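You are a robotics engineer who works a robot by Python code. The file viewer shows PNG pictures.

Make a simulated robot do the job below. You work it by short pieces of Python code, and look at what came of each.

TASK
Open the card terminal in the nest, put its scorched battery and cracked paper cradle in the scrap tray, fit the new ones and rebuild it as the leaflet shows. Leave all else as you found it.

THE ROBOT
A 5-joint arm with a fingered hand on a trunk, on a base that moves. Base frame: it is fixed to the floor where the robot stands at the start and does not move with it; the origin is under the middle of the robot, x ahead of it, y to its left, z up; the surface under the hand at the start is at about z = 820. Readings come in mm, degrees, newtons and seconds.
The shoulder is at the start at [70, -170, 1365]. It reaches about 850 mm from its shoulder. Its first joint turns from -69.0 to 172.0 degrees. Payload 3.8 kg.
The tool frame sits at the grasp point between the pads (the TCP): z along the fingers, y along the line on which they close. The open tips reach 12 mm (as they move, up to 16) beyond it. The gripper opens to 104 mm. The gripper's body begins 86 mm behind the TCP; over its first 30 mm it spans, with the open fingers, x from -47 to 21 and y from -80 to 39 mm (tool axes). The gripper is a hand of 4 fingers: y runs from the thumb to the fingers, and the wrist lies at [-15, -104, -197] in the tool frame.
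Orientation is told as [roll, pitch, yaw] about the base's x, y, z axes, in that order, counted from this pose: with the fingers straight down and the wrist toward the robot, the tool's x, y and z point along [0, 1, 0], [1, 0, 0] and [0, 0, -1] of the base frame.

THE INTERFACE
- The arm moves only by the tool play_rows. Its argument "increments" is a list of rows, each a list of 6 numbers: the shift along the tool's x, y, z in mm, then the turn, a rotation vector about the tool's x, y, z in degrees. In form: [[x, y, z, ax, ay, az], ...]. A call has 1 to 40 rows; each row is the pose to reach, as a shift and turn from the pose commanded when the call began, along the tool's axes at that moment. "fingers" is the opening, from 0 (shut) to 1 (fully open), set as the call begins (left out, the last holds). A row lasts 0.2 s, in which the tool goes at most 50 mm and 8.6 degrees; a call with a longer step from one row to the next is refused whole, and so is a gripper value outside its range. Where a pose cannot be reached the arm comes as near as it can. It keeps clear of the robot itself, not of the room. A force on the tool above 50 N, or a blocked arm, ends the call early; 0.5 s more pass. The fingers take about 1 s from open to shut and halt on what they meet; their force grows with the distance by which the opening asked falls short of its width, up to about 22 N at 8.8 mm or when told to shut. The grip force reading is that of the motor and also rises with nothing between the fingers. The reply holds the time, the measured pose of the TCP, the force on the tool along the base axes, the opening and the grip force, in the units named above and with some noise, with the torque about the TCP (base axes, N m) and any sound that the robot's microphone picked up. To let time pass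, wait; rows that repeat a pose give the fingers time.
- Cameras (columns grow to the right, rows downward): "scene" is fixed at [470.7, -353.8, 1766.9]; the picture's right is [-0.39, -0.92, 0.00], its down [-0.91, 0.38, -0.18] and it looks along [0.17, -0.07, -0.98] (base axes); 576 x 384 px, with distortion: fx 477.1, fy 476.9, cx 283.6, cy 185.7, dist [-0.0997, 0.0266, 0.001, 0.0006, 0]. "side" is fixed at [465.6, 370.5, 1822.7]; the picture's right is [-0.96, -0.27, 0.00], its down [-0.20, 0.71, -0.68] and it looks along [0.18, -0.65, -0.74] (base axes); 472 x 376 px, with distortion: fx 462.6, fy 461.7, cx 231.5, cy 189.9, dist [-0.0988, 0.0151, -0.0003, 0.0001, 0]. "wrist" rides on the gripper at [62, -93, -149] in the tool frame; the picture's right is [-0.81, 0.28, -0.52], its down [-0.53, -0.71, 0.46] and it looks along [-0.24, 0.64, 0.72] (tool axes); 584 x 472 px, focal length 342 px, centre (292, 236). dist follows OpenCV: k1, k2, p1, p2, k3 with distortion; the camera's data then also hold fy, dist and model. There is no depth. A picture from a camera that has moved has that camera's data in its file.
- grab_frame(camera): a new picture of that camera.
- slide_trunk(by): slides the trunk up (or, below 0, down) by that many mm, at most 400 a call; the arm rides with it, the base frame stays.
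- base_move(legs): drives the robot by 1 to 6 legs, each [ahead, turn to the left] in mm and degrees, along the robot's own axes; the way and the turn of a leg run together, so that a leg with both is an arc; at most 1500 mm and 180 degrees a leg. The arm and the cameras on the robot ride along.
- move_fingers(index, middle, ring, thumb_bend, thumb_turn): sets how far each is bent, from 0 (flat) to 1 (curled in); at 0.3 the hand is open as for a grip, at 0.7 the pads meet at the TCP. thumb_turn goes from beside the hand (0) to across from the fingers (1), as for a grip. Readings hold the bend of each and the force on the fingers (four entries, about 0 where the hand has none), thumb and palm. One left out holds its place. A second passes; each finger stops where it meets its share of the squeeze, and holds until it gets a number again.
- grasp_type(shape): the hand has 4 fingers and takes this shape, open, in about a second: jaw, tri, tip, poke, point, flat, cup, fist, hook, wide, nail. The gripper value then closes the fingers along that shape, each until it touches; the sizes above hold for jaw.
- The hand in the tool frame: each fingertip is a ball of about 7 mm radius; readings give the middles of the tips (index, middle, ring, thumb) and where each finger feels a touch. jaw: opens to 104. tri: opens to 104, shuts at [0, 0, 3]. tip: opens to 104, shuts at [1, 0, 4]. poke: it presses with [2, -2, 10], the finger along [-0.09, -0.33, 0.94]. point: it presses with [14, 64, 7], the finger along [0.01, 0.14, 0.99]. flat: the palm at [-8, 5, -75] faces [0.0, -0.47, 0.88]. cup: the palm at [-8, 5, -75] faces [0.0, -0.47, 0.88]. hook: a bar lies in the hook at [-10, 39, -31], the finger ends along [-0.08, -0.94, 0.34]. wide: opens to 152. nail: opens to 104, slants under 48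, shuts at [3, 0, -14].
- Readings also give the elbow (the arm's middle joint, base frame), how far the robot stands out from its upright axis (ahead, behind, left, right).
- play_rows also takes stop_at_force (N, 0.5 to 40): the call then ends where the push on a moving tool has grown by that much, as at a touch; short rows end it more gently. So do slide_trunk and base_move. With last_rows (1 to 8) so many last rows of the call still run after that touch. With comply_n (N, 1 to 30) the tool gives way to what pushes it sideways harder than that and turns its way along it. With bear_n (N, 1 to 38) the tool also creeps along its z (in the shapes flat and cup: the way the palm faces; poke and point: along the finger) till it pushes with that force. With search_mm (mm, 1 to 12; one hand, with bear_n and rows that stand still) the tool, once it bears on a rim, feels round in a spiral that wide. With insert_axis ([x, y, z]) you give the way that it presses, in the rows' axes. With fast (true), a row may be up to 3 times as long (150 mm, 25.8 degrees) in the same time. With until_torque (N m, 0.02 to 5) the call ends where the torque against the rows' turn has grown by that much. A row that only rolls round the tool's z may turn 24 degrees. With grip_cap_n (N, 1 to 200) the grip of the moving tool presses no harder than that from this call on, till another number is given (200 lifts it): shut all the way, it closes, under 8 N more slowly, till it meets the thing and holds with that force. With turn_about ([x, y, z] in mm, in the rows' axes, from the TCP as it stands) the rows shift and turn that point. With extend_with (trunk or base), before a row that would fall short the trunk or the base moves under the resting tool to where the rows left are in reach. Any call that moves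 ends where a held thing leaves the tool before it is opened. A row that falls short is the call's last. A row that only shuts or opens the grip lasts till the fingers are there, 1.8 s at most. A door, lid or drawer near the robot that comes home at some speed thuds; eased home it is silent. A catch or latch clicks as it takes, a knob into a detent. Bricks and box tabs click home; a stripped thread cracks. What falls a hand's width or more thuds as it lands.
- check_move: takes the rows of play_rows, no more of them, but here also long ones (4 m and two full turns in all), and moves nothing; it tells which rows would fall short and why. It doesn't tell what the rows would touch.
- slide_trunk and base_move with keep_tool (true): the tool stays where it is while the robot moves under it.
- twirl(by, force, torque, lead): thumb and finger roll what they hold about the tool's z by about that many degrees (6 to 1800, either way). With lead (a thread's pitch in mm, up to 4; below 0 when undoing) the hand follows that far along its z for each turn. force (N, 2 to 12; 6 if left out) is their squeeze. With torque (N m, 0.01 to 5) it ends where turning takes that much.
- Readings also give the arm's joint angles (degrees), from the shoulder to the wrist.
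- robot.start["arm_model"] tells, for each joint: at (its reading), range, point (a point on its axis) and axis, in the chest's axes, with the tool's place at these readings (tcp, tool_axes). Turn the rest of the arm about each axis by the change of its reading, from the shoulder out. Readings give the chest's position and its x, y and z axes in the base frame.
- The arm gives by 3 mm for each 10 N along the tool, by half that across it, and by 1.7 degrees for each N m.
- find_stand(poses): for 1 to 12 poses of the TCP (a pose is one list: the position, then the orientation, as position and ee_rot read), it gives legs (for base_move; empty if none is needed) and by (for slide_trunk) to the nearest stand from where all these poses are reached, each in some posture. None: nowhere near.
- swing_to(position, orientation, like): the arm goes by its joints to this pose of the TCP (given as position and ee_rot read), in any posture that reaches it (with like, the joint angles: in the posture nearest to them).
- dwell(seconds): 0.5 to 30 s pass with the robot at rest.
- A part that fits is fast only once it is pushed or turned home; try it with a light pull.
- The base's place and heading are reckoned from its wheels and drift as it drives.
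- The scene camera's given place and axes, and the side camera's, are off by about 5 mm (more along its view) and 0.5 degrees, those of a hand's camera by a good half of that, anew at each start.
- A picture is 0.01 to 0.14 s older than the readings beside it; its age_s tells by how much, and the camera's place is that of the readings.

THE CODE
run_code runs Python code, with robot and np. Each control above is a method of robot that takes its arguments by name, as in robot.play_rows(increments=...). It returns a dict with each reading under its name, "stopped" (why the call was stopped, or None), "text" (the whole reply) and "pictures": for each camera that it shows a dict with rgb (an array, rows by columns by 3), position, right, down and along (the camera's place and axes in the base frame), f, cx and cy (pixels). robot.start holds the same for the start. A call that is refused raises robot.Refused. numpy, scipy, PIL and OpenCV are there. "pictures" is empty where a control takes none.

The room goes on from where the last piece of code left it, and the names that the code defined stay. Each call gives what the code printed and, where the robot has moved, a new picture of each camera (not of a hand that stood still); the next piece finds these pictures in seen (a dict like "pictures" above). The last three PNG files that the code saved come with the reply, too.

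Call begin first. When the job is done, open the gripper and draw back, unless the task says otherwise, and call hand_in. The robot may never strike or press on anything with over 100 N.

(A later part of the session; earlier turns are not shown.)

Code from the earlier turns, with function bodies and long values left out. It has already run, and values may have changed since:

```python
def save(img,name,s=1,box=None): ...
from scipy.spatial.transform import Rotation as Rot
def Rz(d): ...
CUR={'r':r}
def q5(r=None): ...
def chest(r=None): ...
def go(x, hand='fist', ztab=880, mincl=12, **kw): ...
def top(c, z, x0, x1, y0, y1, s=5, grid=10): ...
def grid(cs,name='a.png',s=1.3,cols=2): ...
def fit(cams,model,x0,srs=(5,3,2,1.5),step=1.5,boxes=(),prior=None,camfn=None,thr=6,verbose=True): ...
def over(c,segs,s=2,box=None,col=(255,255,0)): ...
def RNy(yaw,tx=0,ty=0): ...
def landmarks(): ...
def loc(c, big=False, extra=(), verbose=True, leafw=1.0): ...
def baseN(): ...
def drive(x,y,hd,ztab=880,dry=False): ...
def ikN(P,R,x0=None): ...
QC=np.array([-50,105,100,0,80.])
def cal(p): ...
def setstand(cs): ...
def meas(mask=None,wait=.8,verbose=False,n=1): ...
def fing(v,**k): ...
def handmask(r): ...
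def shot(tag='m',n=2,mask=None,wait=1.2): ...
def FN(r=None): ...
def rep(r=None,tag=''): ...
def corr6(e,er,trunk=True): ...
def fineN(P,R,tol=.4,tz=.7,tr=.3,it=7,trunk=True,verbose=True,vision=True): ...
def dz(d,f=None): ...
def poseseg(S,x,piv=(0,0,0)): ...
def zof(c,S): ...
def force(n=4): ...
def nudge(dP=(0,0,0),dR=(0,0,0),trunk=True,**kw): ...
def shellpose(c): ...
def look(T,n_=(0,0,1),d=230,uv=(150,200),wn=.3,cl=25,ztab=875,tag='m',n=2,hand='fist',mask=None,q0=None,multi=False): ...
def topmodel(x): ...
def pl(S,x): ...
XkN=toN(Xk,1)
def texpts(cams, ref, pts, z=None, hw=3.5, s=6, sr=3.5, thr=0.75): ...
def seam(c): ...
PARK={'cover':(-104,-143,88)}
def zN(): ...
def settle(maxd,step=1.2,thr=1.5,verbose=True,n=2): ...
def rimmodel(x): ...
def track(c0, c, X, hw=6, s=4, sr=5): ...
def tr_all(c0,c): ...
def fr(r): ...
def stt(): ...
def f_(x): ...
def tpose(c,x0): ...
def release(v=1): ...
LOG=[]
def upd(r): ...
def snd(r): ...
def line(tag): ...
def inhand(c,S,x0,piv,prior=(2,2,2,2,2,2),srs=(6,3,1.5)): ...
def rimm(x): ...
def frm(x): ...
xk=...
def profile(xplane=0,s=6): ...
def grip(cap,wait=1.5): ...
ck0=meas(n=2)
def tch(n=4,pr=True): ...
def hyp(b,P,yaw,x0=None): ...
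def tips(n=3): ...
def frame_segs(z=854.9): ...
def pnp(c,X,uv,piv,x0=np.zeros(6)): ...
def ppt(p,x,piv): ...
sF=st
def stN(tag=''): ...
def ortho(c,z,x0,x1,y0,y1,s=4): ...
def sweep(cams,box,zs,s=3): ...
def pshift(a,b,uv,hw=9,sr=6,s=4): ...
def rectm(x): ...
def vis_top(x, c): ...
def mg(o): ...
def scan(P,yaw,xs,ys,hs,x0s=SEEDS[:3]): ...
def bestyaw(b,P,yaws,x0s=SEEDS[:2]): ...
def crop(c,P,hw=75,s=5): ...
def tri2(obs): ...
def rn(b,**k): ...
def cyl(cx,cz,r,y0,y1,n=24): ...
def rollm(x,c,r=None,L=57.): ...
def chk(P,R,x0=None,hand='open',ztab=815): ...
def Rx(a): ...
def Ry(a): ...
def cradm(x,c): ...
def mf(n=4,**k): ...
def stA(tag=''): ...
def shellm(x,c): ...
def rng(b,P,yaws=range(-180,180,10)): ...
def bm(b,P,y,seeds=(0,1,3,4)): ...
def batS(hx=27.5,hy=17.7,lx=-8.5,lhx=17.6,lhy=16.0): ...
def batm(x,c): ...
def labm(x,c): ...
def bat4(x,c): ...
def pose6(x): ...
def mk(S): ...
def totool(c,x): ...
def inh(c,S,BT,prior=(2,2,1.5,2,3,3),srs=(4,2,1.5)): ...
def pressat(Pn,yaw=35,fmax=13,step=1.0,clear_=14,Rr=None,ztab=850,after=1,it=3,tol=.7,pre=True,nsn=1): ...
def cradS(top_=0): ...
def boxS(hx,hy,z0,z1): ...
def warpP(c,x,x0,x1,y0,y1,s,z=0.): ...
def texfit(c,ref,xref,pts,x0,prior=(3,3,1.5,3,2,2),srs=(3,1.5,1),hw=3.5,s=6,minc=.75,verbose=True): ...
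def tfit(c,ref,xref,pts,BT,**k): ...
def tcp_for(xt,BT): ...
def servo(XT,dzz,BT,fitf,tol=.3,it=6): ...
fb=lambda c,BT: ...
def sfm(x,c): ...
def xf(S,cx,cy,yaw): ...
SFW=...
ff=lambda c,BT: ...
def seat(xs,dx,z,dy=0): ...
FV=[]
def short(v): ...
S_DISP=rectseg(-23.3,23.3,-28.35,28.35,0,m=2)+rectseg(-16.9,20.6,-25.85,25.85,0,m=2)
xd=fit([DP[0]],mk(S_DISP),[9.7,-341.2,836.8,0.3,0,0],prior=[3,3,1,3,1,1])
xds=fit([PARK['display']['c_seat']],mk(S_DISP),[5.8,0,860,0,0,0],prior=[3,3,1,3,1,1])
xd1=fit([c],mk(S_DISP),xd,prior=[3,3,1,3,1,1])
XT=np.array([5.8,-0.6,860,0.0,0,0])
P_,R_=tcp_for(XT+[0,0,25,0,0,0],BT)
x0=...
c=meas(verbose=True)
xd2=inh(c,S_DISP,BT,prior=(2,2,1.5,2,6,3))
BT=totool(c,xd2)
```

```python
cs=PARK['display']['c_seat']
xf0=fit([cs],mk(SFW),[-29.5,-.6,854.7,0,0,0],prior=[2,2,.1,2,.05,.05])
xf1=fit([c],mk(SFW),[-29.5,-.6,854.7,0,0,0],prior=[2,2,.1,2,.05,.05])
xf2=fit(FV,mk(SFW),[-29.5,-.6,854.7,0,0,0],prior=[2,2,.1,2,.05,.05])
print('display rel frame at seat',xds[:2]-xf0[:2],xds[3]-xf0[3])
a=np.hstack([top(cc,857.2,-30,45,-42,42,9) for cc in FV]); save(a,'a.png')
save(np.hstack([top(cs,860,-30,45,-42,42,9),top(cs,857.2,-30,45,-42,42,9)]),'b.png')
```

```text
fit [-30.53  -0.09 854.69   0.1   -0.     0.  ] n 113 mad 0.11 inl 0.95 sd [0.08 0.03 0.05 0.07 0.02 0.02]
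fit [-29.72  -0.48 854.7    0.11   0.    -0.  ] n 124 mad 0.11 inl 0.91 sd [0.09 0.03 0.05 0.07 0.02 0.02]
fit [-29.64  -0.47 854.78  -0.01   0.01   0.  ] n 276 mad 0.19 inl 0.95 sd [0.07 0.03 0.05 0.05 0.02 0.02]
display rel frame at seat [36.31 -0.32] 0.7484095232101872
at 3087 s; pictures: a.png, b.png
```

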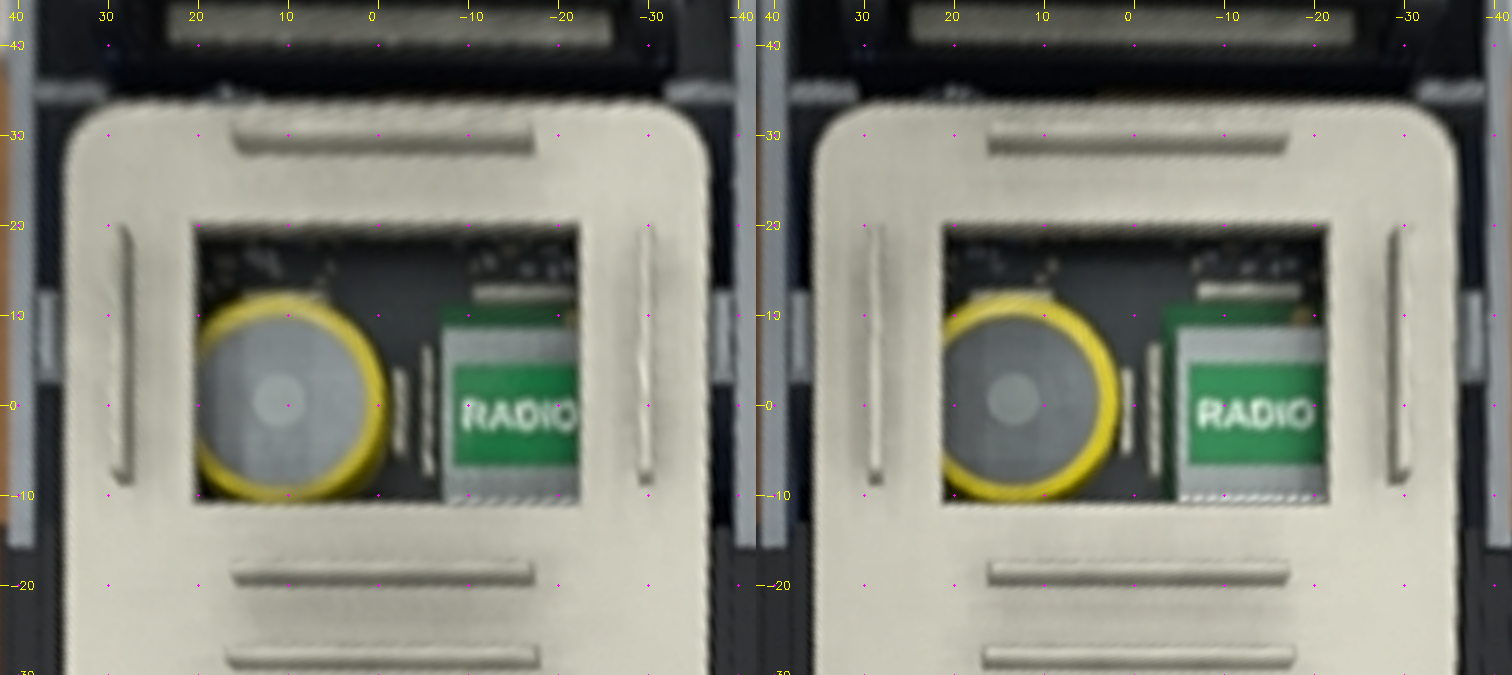

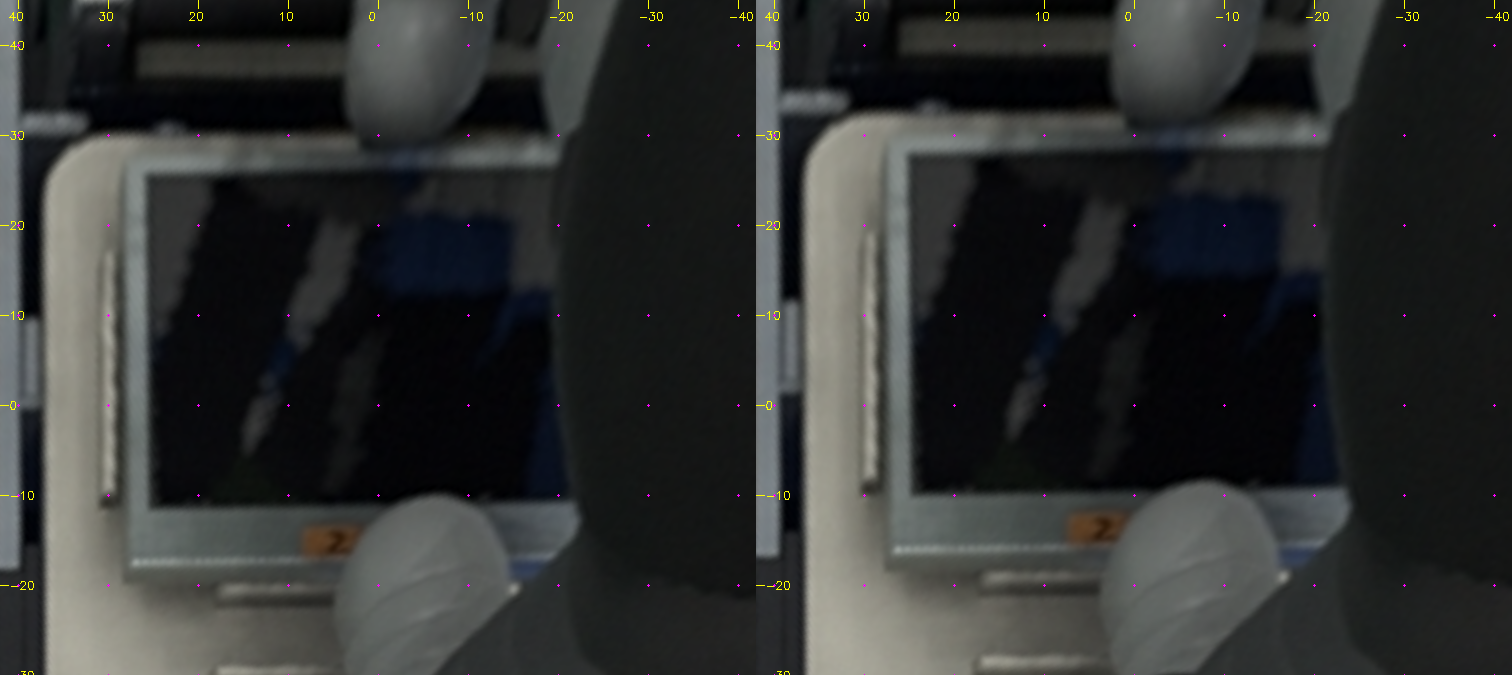

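```python
XT=np.array([5.9,-0.47,860,0.05,0,0])
def fd(c,BT): return inh(c,S_DISP,BT,prior=(1,1,.3,2,3,2))
BT=(np.array([-0.5,-0.7,-8.65]),BT[1])
c,x=servo(XT,12,BT,fd,tol=.35,it=4)
B2=totool(c,x); BT=((BT[0]+B2[0])/2,Rot.from_matrix(np.array([BT[1],B2[1]])).mean().as_matrix())
c,x=servo(XT,4.5,BT,fd,tol=.2,it=6)
xf1=fit([c],mk(SFW),[-29.6,-.5,854.7,0,0,0],prior=[2,2,.1,2,.05,.05]); sF('hover')
save(over(c,mk(S_DISP)(x,c)+mk(SFW)(xf1,c),3,(150,170,400,440)),'a.png')
```

```text
fine 4 err [0.04 0.18 0.42] [ 0.23 -0.17  0.27]
fit [  5.95  -0.36 872.42   0.08  -0.73  -0.13] n 101 mad 0.16 inl 0.88 sd [0.14 0.07 0.15 0.22 0.74 0.32]
   in hand [-0.53 -0.68 -8.66] err [ 0.05  0.11 12.42  0.03 -0.73 -0.13]
fine 3 err [-0.1   0.09 -0.07] [ 0.01  0.04 -0.04]
fit [  5.77  -0.43 864.43   0.05   0.04  -0.14] n 101 mad 0.10 inl 0.92 sd [0.14 0.07 0.15 0.25 0.63 0.24]
   in hand [-0.57 -0.72 -8.67] err [-0.13  0.04  4.43 -0.    0.04 -0.14]
fit [-29.54  -0.39 854.7   -0.02  -0.    -0.  ] n 110 mad 0.10 inl 0.94 sd [0.1  0.03 0.05 0.07 0.02 0.02]
hover z 855.6 F [ 0.1  0.3 -0.2] M [0.01 0.02 0.02] ff [4.8, 0.1, 0.0, 0.0, 4.8, 0.0] w 39.5 gf 4.3
at 3103 s; pictures: scene, wrist, side, a.png
```

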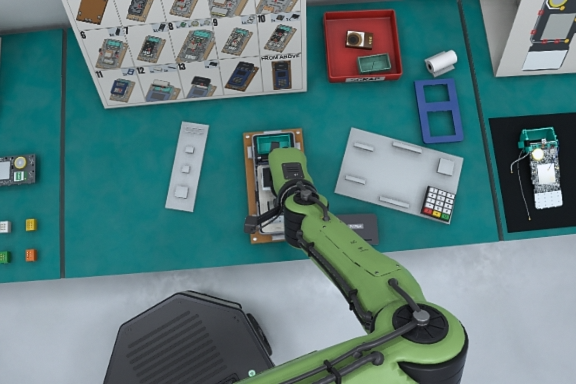

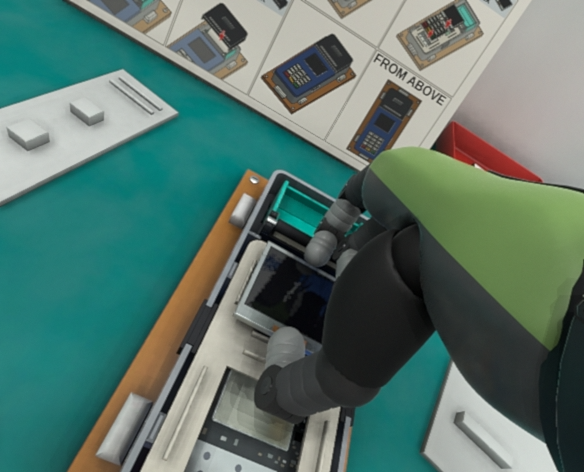

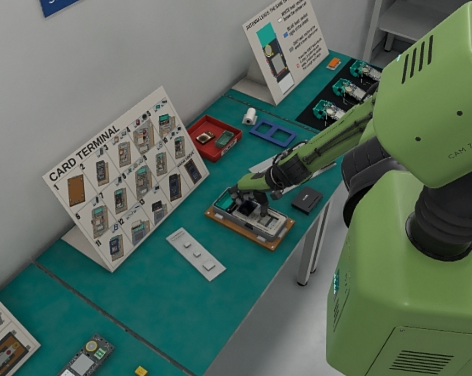

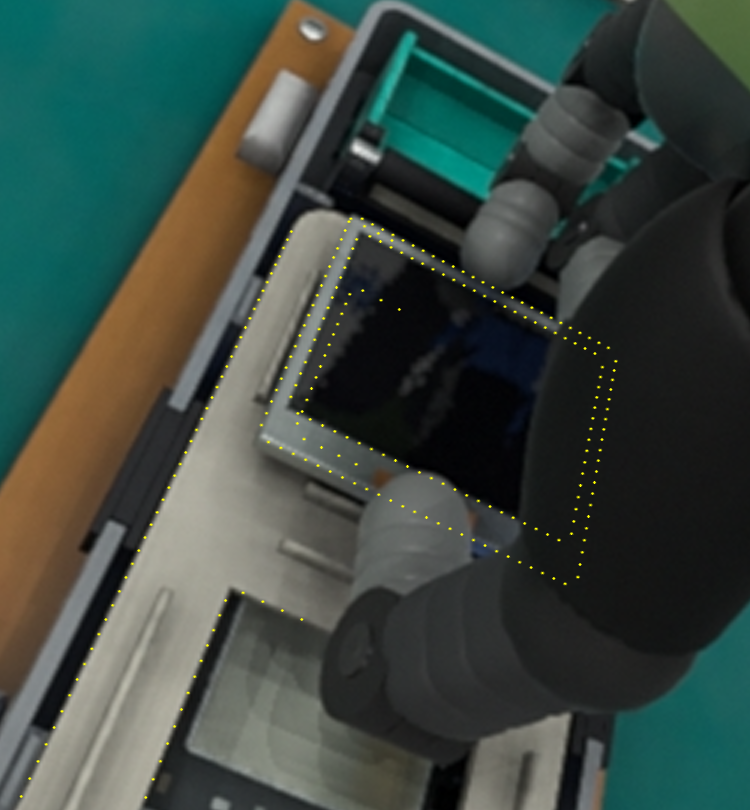

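```python
n0=len(LOG)
for i in range(6):
    dz(-1.0); F=force(2); c=meas(wait=.5); x=inh(c,S_DISP,BT,prior=(1,1,.6,2,3,2)); print('   P',np.round(c['P'],2),'F',np.round(F[:3],1),'inhand',np.round(totool(c,x)[0],2))
    if F[2]>1.2 or x[2]<860.1: break
print(LOG[n0:])
save(over(c,mk(S_DISP)(x,c),3,(150,170,400,440)),'a.png')
```

```text
fit [  5.73  -0.93 863.84  -1.03   0.06  -0.66] n 100 mad 0.11 inl 0.93 sd [0.19 0.07 0.28 0.28 0.62 0.28]
   P [  6.73   0.73 855.36] F [-0.3  0.1  0.2] inhand [-0.54 -0.9  -8.64]
fit [  5.62  -1.1  862.88   1.24  -0.81  -1.28] n 101 mad 0.12 inl 0.92 sd [0.19 0.07 0.28 0.3  0.67 0.28]
   P [  6.68   1.12 854.35] F [ 0.1  0.4 -0.9] inhand [-1.08 -0.92 -8.75]
fit [  5.84  -0.91 861.48   0.42  -1.14  -1.14] n 99 mad 0.16 inl 0.83 sd [0.19 0.08 0.28 0.3  0.7  0.31]
   P [  6.78   0.79 852.96] F [-0.4  0.1 -0.6] inhand [-0.59 -0.84 -8.67]
fit [  5.93  -1.   861.2    0.01  -0.98  -0.57] n 97 mad 0.14 inl 0.79 sd [0.2  0.08 0.28 0.28 0.71 0.3 ]
   P [  6.68   0.77 852.67] F [0.5 0.7 1. ] inhand [-0.65 -0.65 -8.69]
fit [  5.89  -0.97 861.09   0.09  -0.74  -0.46] n 97 mad 0.16 inl 0.81 sd [0.2  0.08 0.28 0.28 0.75 0.3 ]
   P [  6.55   0.81 852.55] F [0.6 1.2 2.8] inhand [-0.66 -0.57 -8.71]
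[]
at 3114 s; pictures: scene, wrist, side, a.png
```

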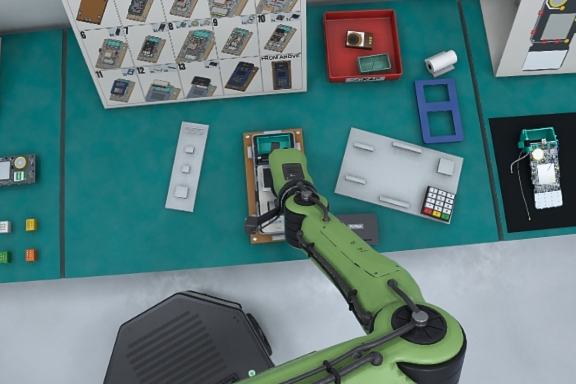

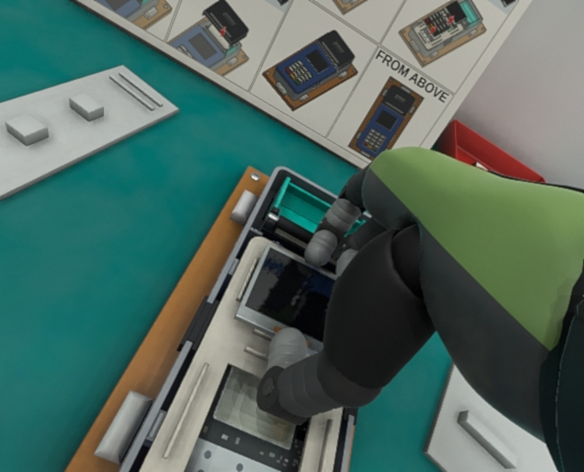

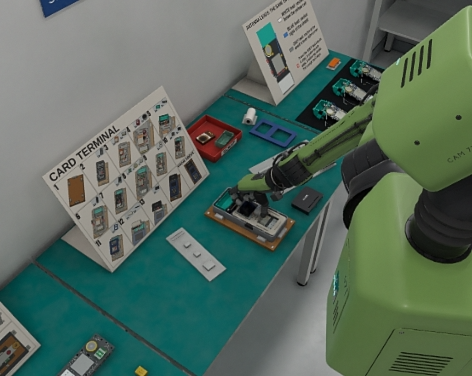

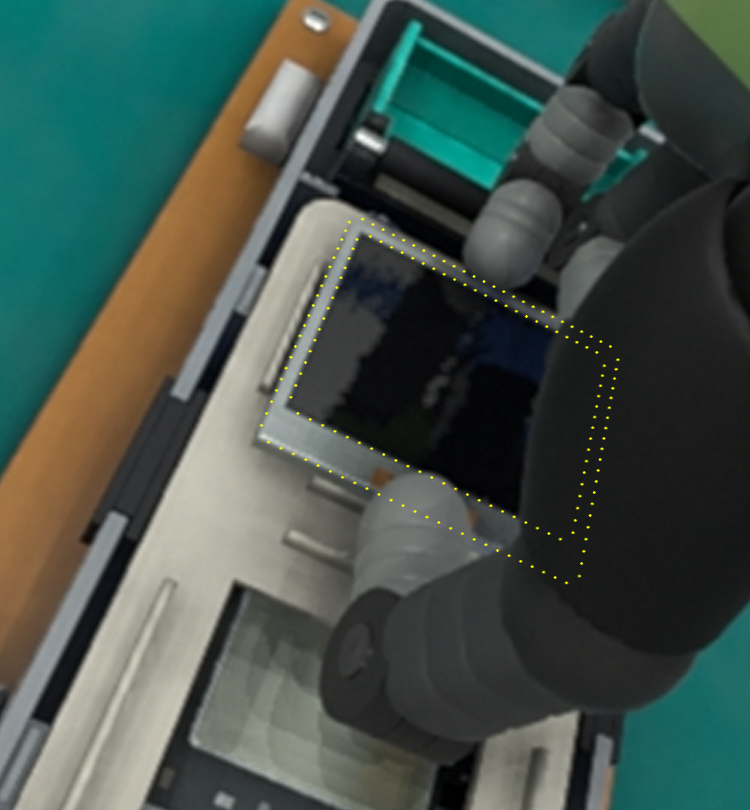

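```python
dz(1.6); nudge((0,0.55,0),trunk=False)
for i in range(4):
    F=force(2); c=meas(wait=.5); x=inh(c,S_DISP,BT,prior=(1,1,.6,2,3,2)); print('   P',np.round(c['P'],2),'F',np.round(F[:3],1),'inhand',np.round(totool(c,x)[0],2))
    if F[2]>1.5 or x[2]<860.1: break
    dz(-0.9)
stN('x')
save(over(c,mk(S_DISP)(x,c),3,(150,170,400,440)),'a.png')
```

```text
fit [  6.34  -0.66 861.16   0.67  -0.64   0.64] n 95 mad 0.14 inl 0.83 sd [0.21 0.08 0.28 0.28 0.76 0.3 ]
   P [  6.15   1.57 852.46] F [ 0.2  0.4 -0.2] inhand [-1.07  0.29 -8.91]
fit [  6.37  -0.86 860.55   0.32   0.67   0.98] n 94 mad 0.14 inl 0.83 sd [0.21 0.08 0.28 0.29 0.8  0.3 ]
   P [  6.04   1.3  851.83] F [-0.2  0.3  1. ] inhand [-0.99  0.44 -8.92]
fit [  6.36  -0.83 860.54   0.32   0.73   0.93] n 94 mad 0.15 inl 0.81 sd [0.22 0.09 0.28 0.28 0.89 0.31]
   P [  6.03   1.31 851.83] F [0.  0.2 0.4] inhand [-0.98  0.44 -8.92]
fit [  6.68  -0.61 860.12   0.46   0.89   0.83] n 102 mad 0.19 inl 0.80 sd [0.21 0.09 0.28 0.29 0.83 0.29]
   P [  6.37   1.6  851.38] F [-1.4 -1.4  4.8] inhand [-1.05  0.4  -8.94]
x z 851.2 F [-1.7 -1.2  4.2] M [ 0.02  0.02 -0.03] ff [6.7, 0.1, 0.1, 0.0, 9.5, 0.0] w 41.1 gf 5.2
    P [  6.4   1.7 851.3] touch [[30.2, -0.3, 858.5], [-16.6, -1.2, 857.7]] tips [[34.7, 0.7, 865.2], [-21.4, 0.6, 866.3]]
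at 3126 s; pictures: scene, wrist, side, a.png
```

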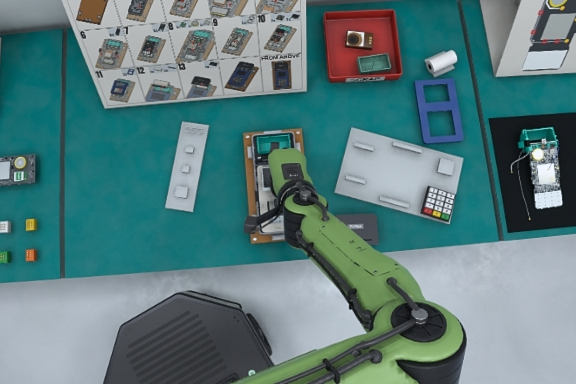

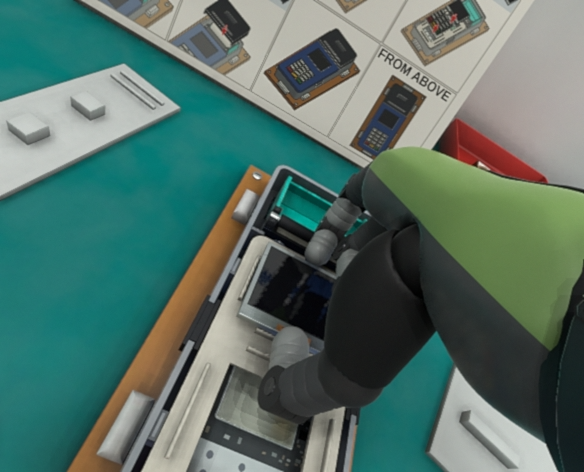

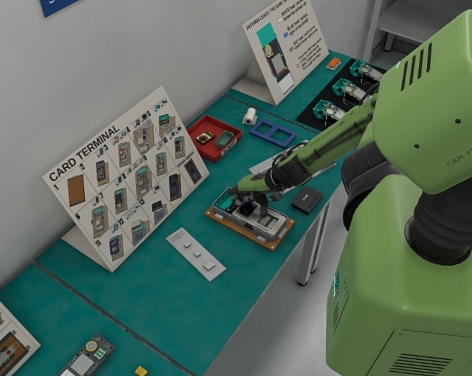

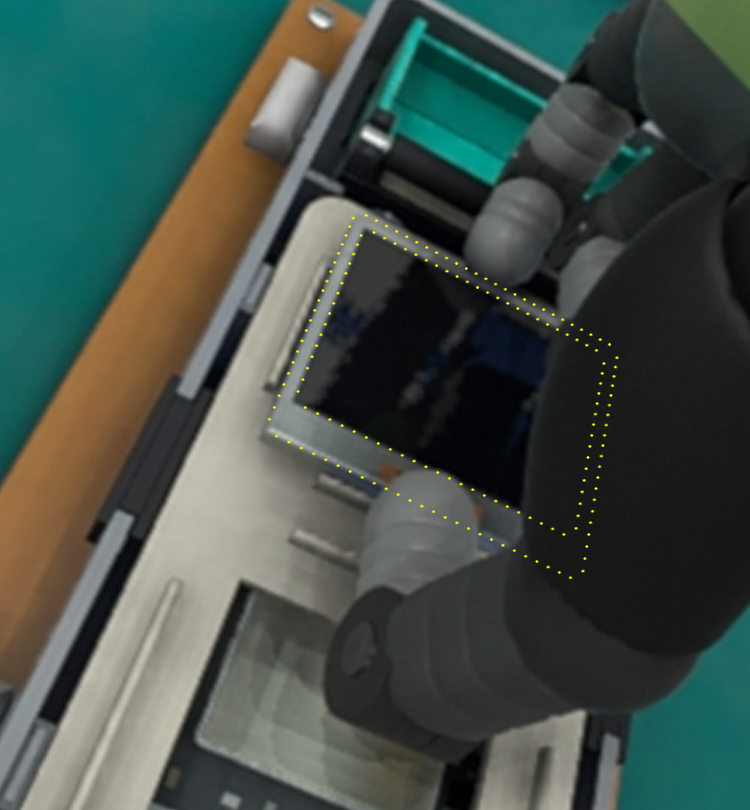

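```python
n0=len(LOG)
dz(1.0); sF('eased'); release(0.455); sF('open'); dz(8); dz(30)
c=meas(); x=fit([c],mk(S_DISP),[5.9,-.5,860,0,0,0],prior=[2,2,1,2,2,2]); print(LOG[n0:])
upd(robot.grasp_type(shape='fist'))
DV=[loc(look((0,0,858),n_=(0,0,1),d=175,uv=(170,230),ztab=870))]
x=fit(DV+[c],mk(S_DISP),[5.9,-.5,860,0,0,0],prior=[2,2,2,2,2,2])
save(top(DV[0],860,-30,45,-42,42,9),'a.png')
```

```text
eased z 851.9 F [ 1.1 -0.8  2.8] M [0.   0.07 0.04] ff [5.1, 0.0, 0.1, 0.0, 7.7, 0.1] w 40.5 gf 4.8
released w 47.3 [0.1, 0.0, 0.0, 0.0, 3.1, 0.0] [('touch', [None, None, None, [-2.3, -33.9, -6.3]])]
open z 852.0 F [-1.6  0.5  2.4] M [-0.    0.1  -0.04] ff [0.0, 0.0, 0.0, 0.0, 3.2, 0.0] w 46.2 gf 0.1
fit [  5.88  -0.41 859.94   0.43   0.17   0.24] n 134 mad 0.20 inl 0.78 sd [0.23 0.12 0.47 0.35 0.73 0.41]
[]
look [ -53.     83.24   92.77   -3.53   37.79 1372.16] [-0.42  0.37  0.99 15.55  0.84  4.36] [23.8, 'table']
loc [ 0.23  0.34 -0.14 -0.03  0.03 -0.04] edges 210 mad 0.08 leaf 88 mad 0.06 sd [0.26 0.07 0.14]
fit [  5.84  -0.21 859.81   0.03   0.09  -0.04] n 362 mad 0.16 inl 0.73 sd [0.13 0.04 0.23 0.17 0.36 0.21]
at 3142 s; pictures: scene, wrist, side, a.png
```

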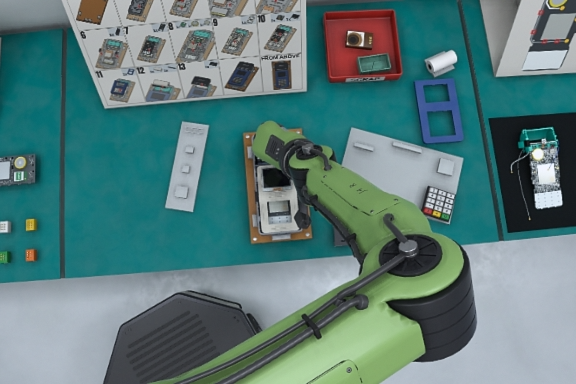

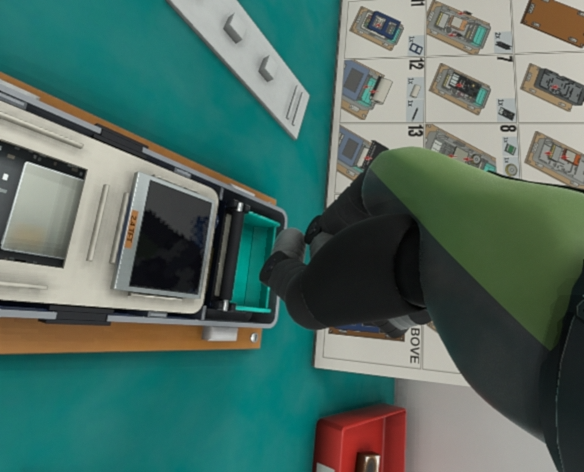

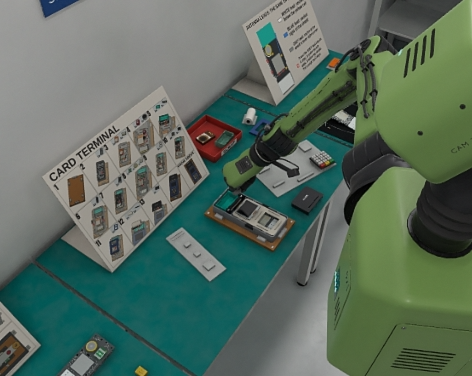

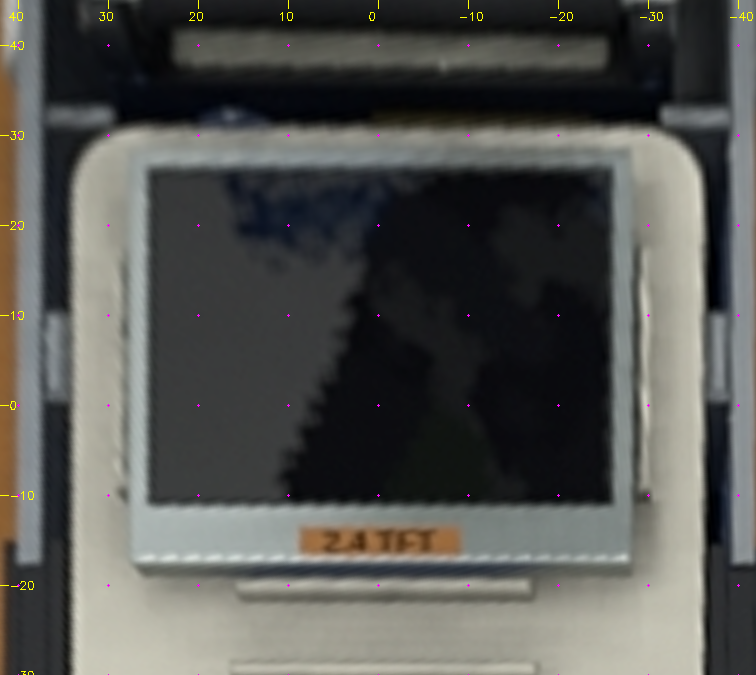

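```python
pk=PARK['keypad']
print(type(ck0), xk, XkN if 'XkN' in globals() else None)
for k in ('c','c_open'):
    r=pk[k]['r']; print(r['shape'],r['fingertips'],r['width'],r.get('touch'),r['bend'],r['finger forces'])
grid([pk['c'],pk['c_open'],ck0,DV[0]],'a.png',1.4)
print(ck0['P'])
b=baseN()
for P,y in (((-66.5,-312.9,845.4),70),((-58.5,0,868.5),90),((-66.5,-312.9,845.4),-20),((-58.5,0,868.5),0),((87.5,-345.8,832.2),90),((-103.8,-143.2,834.5),88)):
    print(P,y,'here',bm(b,P,y),'st2',bm(np.array([-524.6,-391,72.7]),P,y),'st4',bm(np.array([-469,-419,87.4]),P,y))
```

```text
<class 'dict'> [-57.8    0.03   0.11  29.16  28.9  857.32] [[-37.46  16.1  865.55]
 [-37.36  -1.62 865.56]
 [-37.27 -19.26 865.55]
 [-47.96  16.05 865.59]
 [-47.85  -1.67 865.58]
 [-47.77 -19.34 865.56]
 [-58.62  15.98 865.65]
 [-58.5   -1.69 865.58]
 [-58.39 -19.38 865.5 ]
 [-69.09  15.91 865.6 ]
 [-68.97  -1.78 865.62]
 [-68.89 -19.46 865.63]
 [-79.69  15.88 865.65]
 [-79.62  -1.83 865.69]
 [-79.53 -19.52 865.62]
 [ 73.71   8.72 870.07]
 [ 73.71   0.1  870.21]
 [ 73.79  -8.03 870.13]]
tri [[9.8, 29.7, 4.7], [-8.1, 29.8, 4.1], [-24.9, -2.8, -66.3], [0.7, -31.3, 2.7]] 45.8 [[9.4, 24.2, 3.7], [-7.0, 26.4, 6.0], None, [-0.2, -25.4, 2.9]] [0.53, 0.52, 1.0, 0.53, 1.0] [2.9, 3.0, 0.0, 0.0, 7.2, 0.0]
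tri [[8.9, 41.0, 3.9], [-8.4, 41.2, 3.1], [-24.9, -7.4, -55.5], [-0.8, -42.5, 3.3]] 69.6 None [0.44, 0.44, 0.95, 0.43, 0.99] [0.1, 0.0, 0.0, 0.0, 0.1, 0.0]
[-58.54   0.4  868.52]
(-66.5, -312.9, 845.4) 70 here -9 st2 7.906410034992064 st4 -9
(-58.5, 0, 868.5) 90 here -9 st2 15.255447956068025 st4 13.618261224041674
(-66.5, -312.9, 845.4) -20 here 17.47526554856171 st2 -9 st4 -9
(-58.5, 0, 868.5) 0 here -7.121480239971788 st2 -9 st4 -9
(87.5, -345.8, 832.2) 90 here -9 st2 9.042264565125365 st4 7.75866812898704
(-103.8, -143.2, 834.5) 88 here -9 st2 13.444690950519494 st4 12.872904248444392
at 3142 s; pictures: a.png
```

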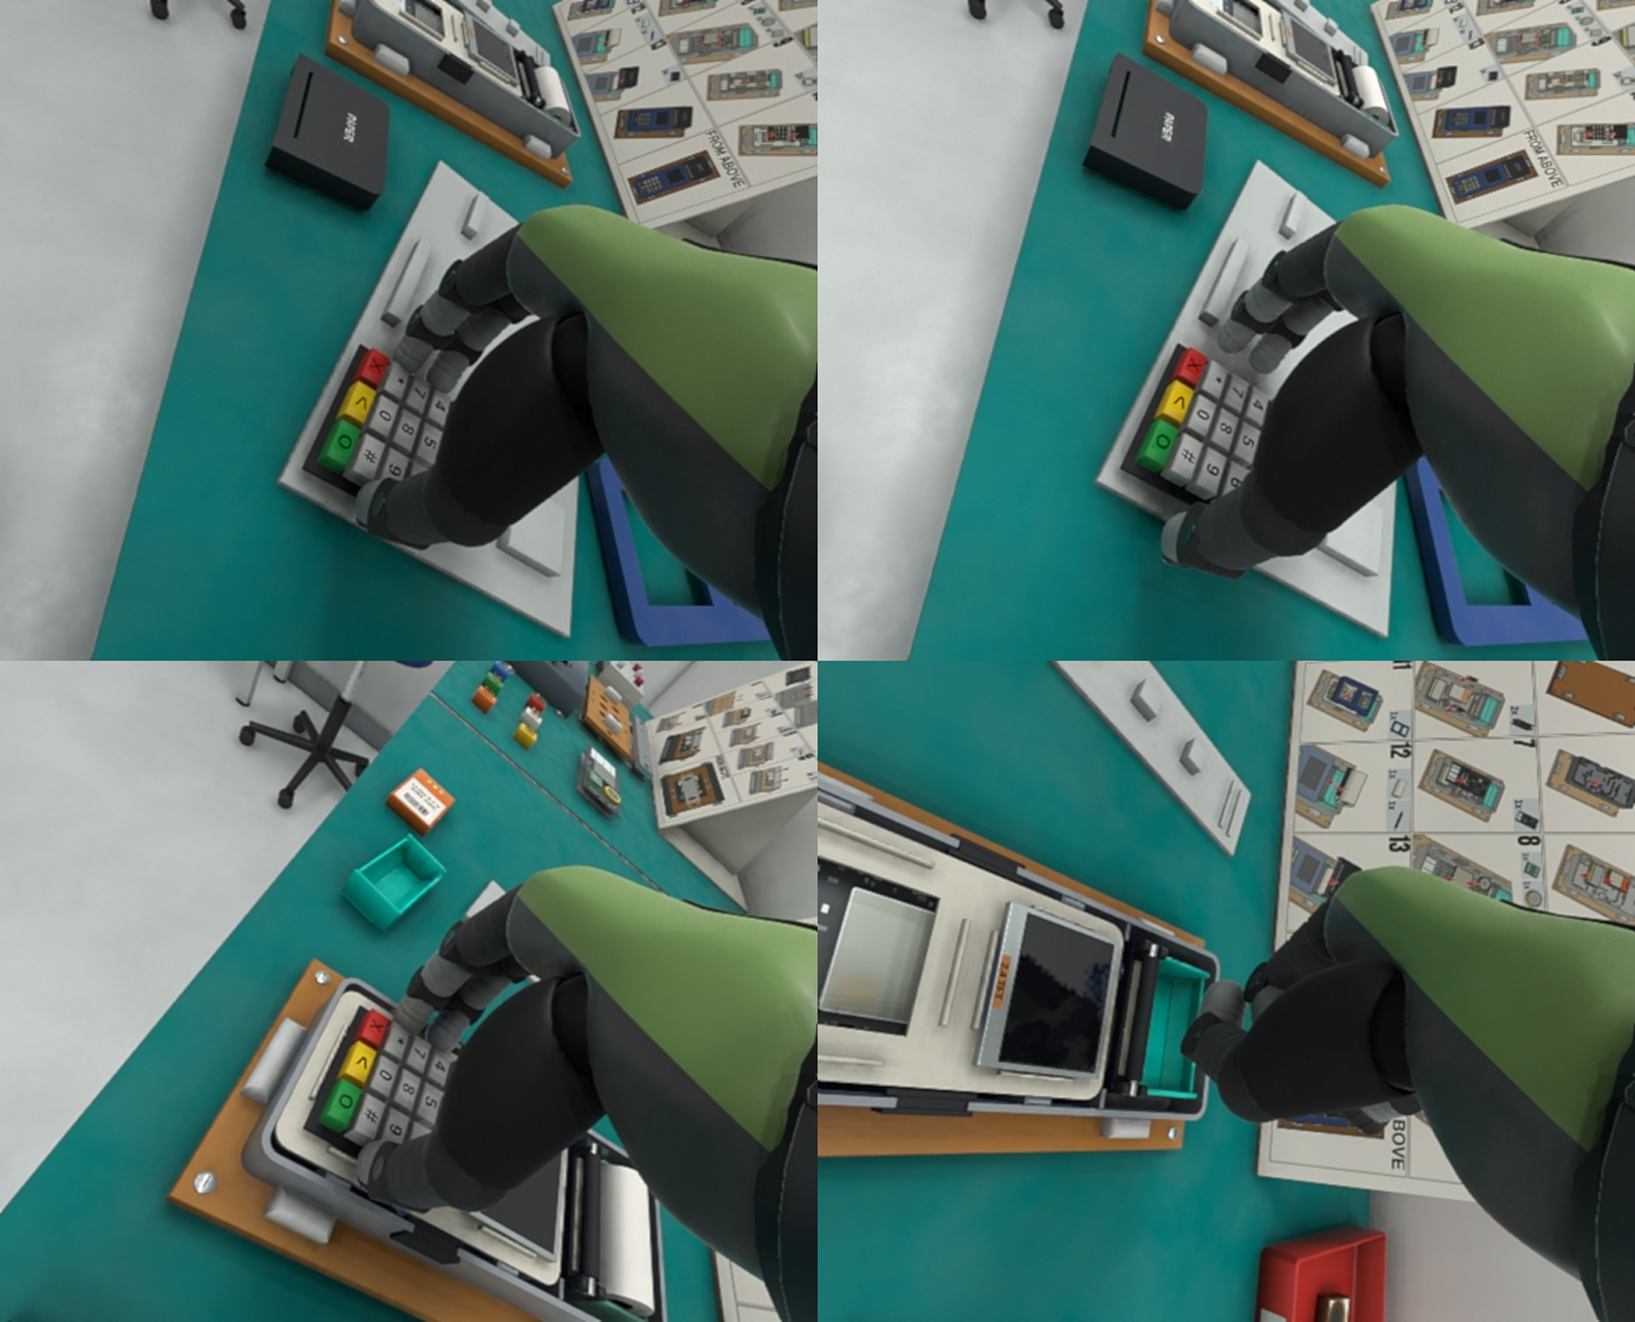

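```python
KV=[loc(look((-58,0,856),n_=(0,0,1),d=170,uv=(150,230),ztab=870))]
xf=fit(KV,mk(SFW),[-29.6,-.5,854.7,0,0,0],prior=[2,2,.1,2,.05,.05])
save(top(KV[0],857.5,-100,-15,-42,42,9),'a.png')
r=go(np.r_[QC,1400]); print(r['stopped'])
drive(-524.6,-391,72.7,dry=True)
```

```text
look [ -53.93   76.12   90.1     6.91   30.36 1395.77] [-0.63 -0.35  0.22 14.02  4.89  3.93] [23.0, 'table']
loc [-0.06  0.33 -0.17 -0.05  0.09 -0.04] edges 285 mad 0.10 leaf 64 mad 0.10 sd [0.1  0.07 0.15]
fit [-30.65   0.05 854.71   0.05   0.    -0.  ] n 179 mad 0.11 inl 0.96 sd [0.04 0.05 0.05 0.06 0.02 0.02]
None
legs [[0.0, 60.24], [-712.2, 0.0], [0.0, -13.06]] clear [83.7, 'leaf']
at 3148 s; pictures: scene, wrist, side, a.png
```

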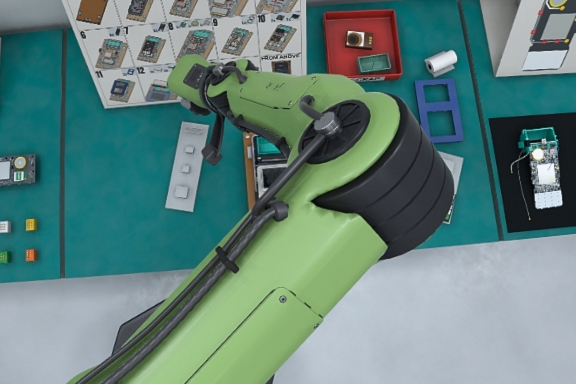

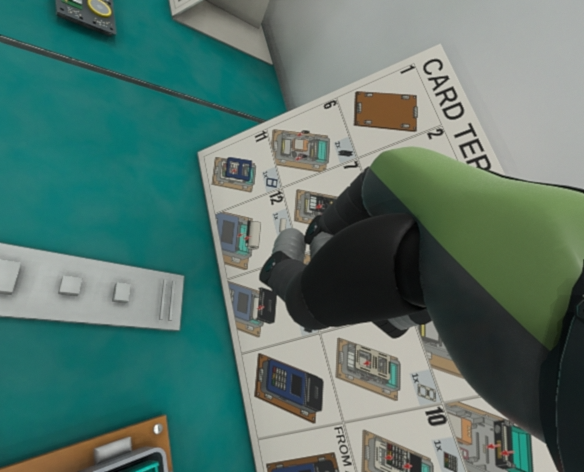

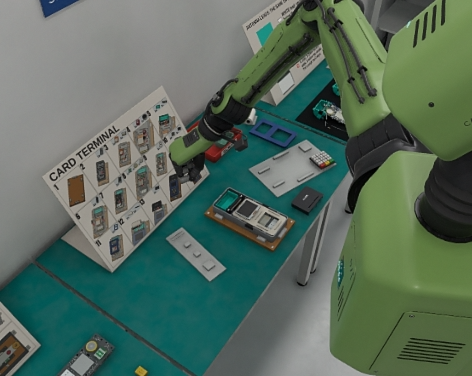

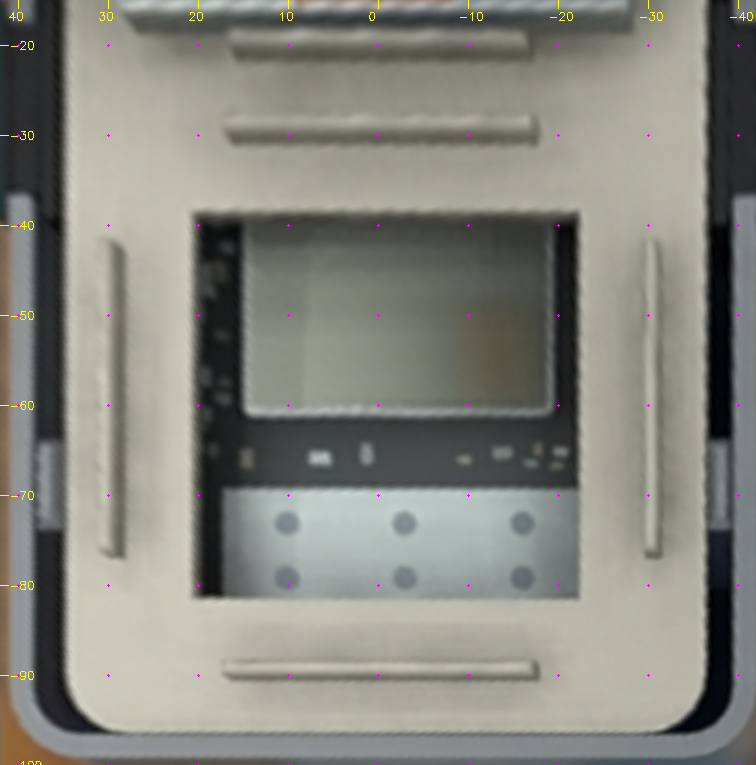

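```python
drive(-524.6,-391,72.7)
c=loc(shot(),big=True); setstand([c]); print(baseN())
save(over(c,landmarks(),2),'a.png')
```

```text
legs [[0.0, 60.24], [-712.2, 0.0], [0.0, -13.06]] clear [83.7, 'leaf']
base [-541.57 -377.44   72.15] None []
Traceback (most recent call last):
  File "code310", line 2, in <module>
    c=loc(shot(),big=True); setstand([c]); print(baseN())
  File "code31", line 37, in loc
    S=landmarks()+list(extra);ns=[max(1,int(np.linalg.norm(np.array(s_[1])-s_[0])/3)) for s_ in S];P,D,I=samp(S,ns)
      ~~~~~~~~~^^
  File "code31", line 30, in landmarks
    def landmarks(): return NEST+m_big(BIG,None)+m_big(STR,None)+m_big(SML,None)
                                 ~~~~~^^^^^^^^^^
  File "code27", line 17, in m_big
    def m_big(x,c): return xf(rectseg(-x[3],x[3],-x[4],x[4],x[5]),x[0],x[1],x[2])
                           ~~^^^^^^^^^^^^^^^^^^^^^^^^^^^^^^^^^^^^^^^^^^^^^^^^^^^^
TypeError: 'numpy.ndarray' object is not callable
at 3158 s; pictures: scene, wrist, side
```

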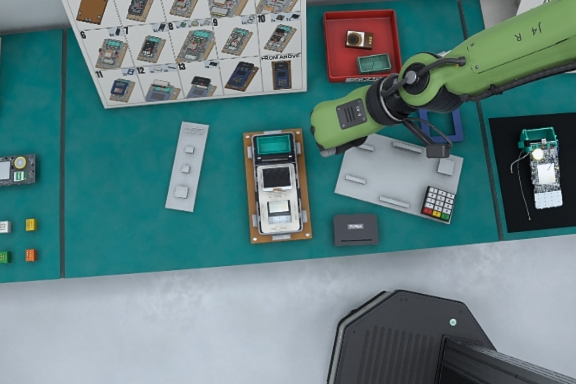

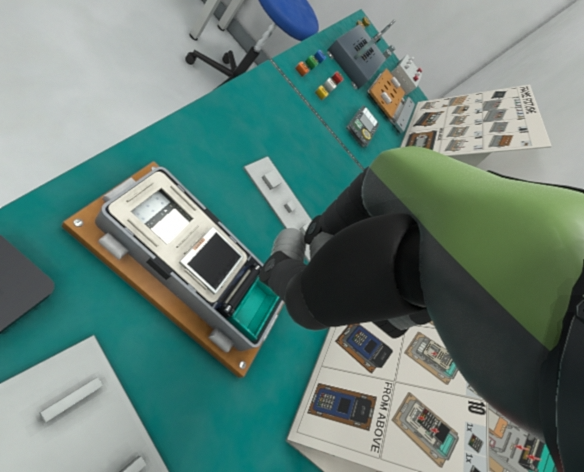

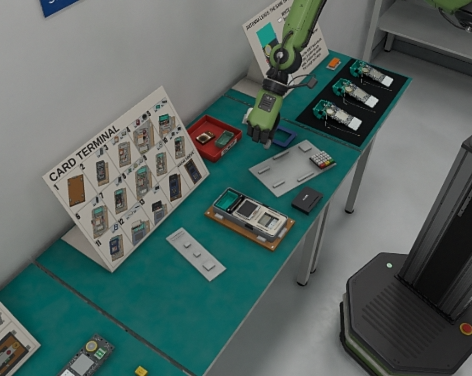

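```python
xfK=xf.copy()
def xf(S,x,y,yaw,z=0):
    R_=Rz(yaw); return [(R_@np.array(s_[0],float)+[x,y,z],R_@np.array(s_[1],float)+[x,y,z])+tuple(s_[2:]) for s_ in S]
c=loc(shot(),big=True); setstand([c]); print(baseN())
save(over(c,landmarks(),2),'a.png')
```

```text
loc [14.25  5.81  0.67  0.02  0.01  1.1 ] edges 241 mad 0.13 leaf 28 mad 0.07 sd [0.19 0.15 0.19]
stand 7 shift [-13.48  -1.16  -0.67] yaw -1.10 res [[0.0, 0.0, 0.0]]
[-521.85 -382.34   73.24]
at 3159 s; pictures: scene, wrist, side, a.png
```

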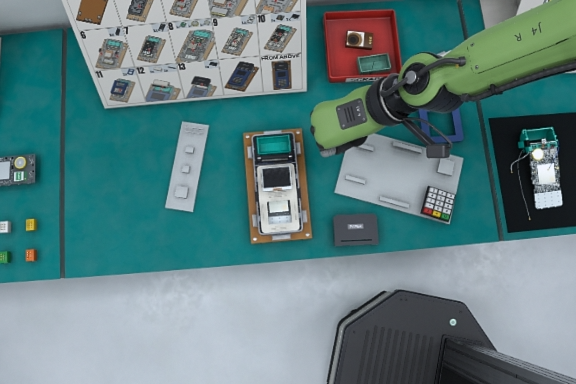

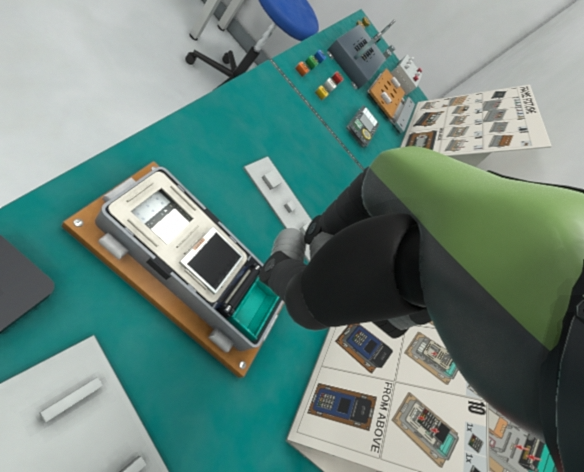

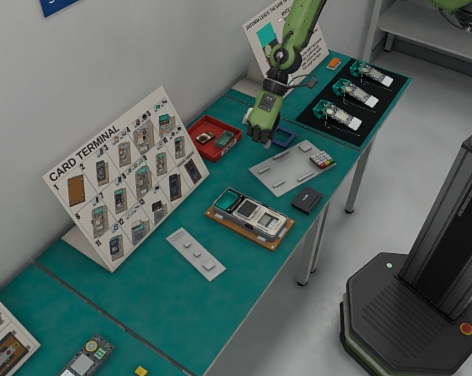

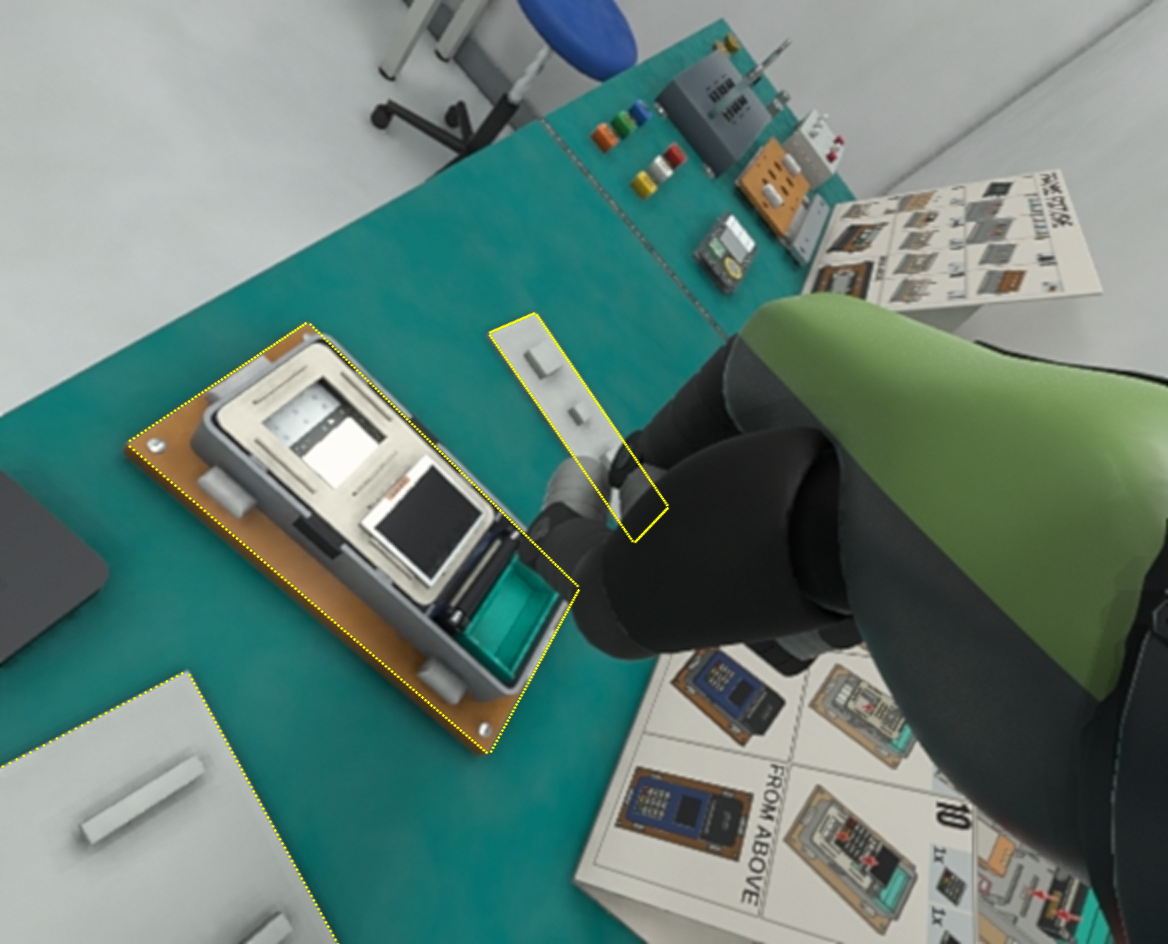

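```python
r=pk['c']['r']; print([k for k in r.keys()])
kq=[k for k in r if 'joint' in k][0]
xs0=np.r_[r[kq][:5],r['chest position'][2]]; xs1=np.r_[ck0['r'][kq][:5],ck0['r']['chest position'][2]]; print(xs0,xs1)
PK=np.array(pk['P']); RK=np.array(pk['R'])
for z in (885,845.4): print(chk((PK[0],PK[1],z),RK,xs0))
for z in (900,868.5): print(chk((-58.5,0.4,z),RNy(90),xs1))
upd(robot.grasp_type(shape='tri')); fing(0.66,grip_cap_n=200)
x=ikN((PK[0],PK[1],882),RK,xs0); r=go(x,hand='open',ztab=840); print(r['stopped'])
c=loc(shot(),big=True); setstand([c]); print(baseN(),c['P'])
```

```text
['stopped', 'time', 'position', 'ee_rot', 'contact_force', 'mean force', 'moment', 'width', 'finger_force', 'shape', 'bend', 'finger forces', 'fingertips', 'touch', 'joint angles', 'elbow', 'trunk travel left (down, up)', 'robot x, y, heading', 'stands out', 'chest position', 'chest axes']
[ -51.4   51.2    0.    99.     0.  1415. ] [ -44.6  131.9    0.   109.1    0.  1149.4]
([-51.1, 48.6, 95.9, -8.7, 51.1, 1467.4], -5.4, [57.1, 'table'])
([-51.1, 48.6, 95.9, -8.7, 51.1, 1427.8], 4.5, [17.5, 'table'])
None
None
None
loc [ 0.33  0.1   0.06 -0.02  0.05  0.11] edges 255 mad 0.21 leaf 141 mad 0.07 sd [0.12 0.19 0.22]
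stand 7 shift [ 0.18 -0.3  -0.06] yaw -0.11 res [[0.0, 0.0, 0.0]]
[-520.53 -383.76   73.35] [ -64.42 -313.68  883.28]
at 3168 s; pictures: scene, wrist, side
```

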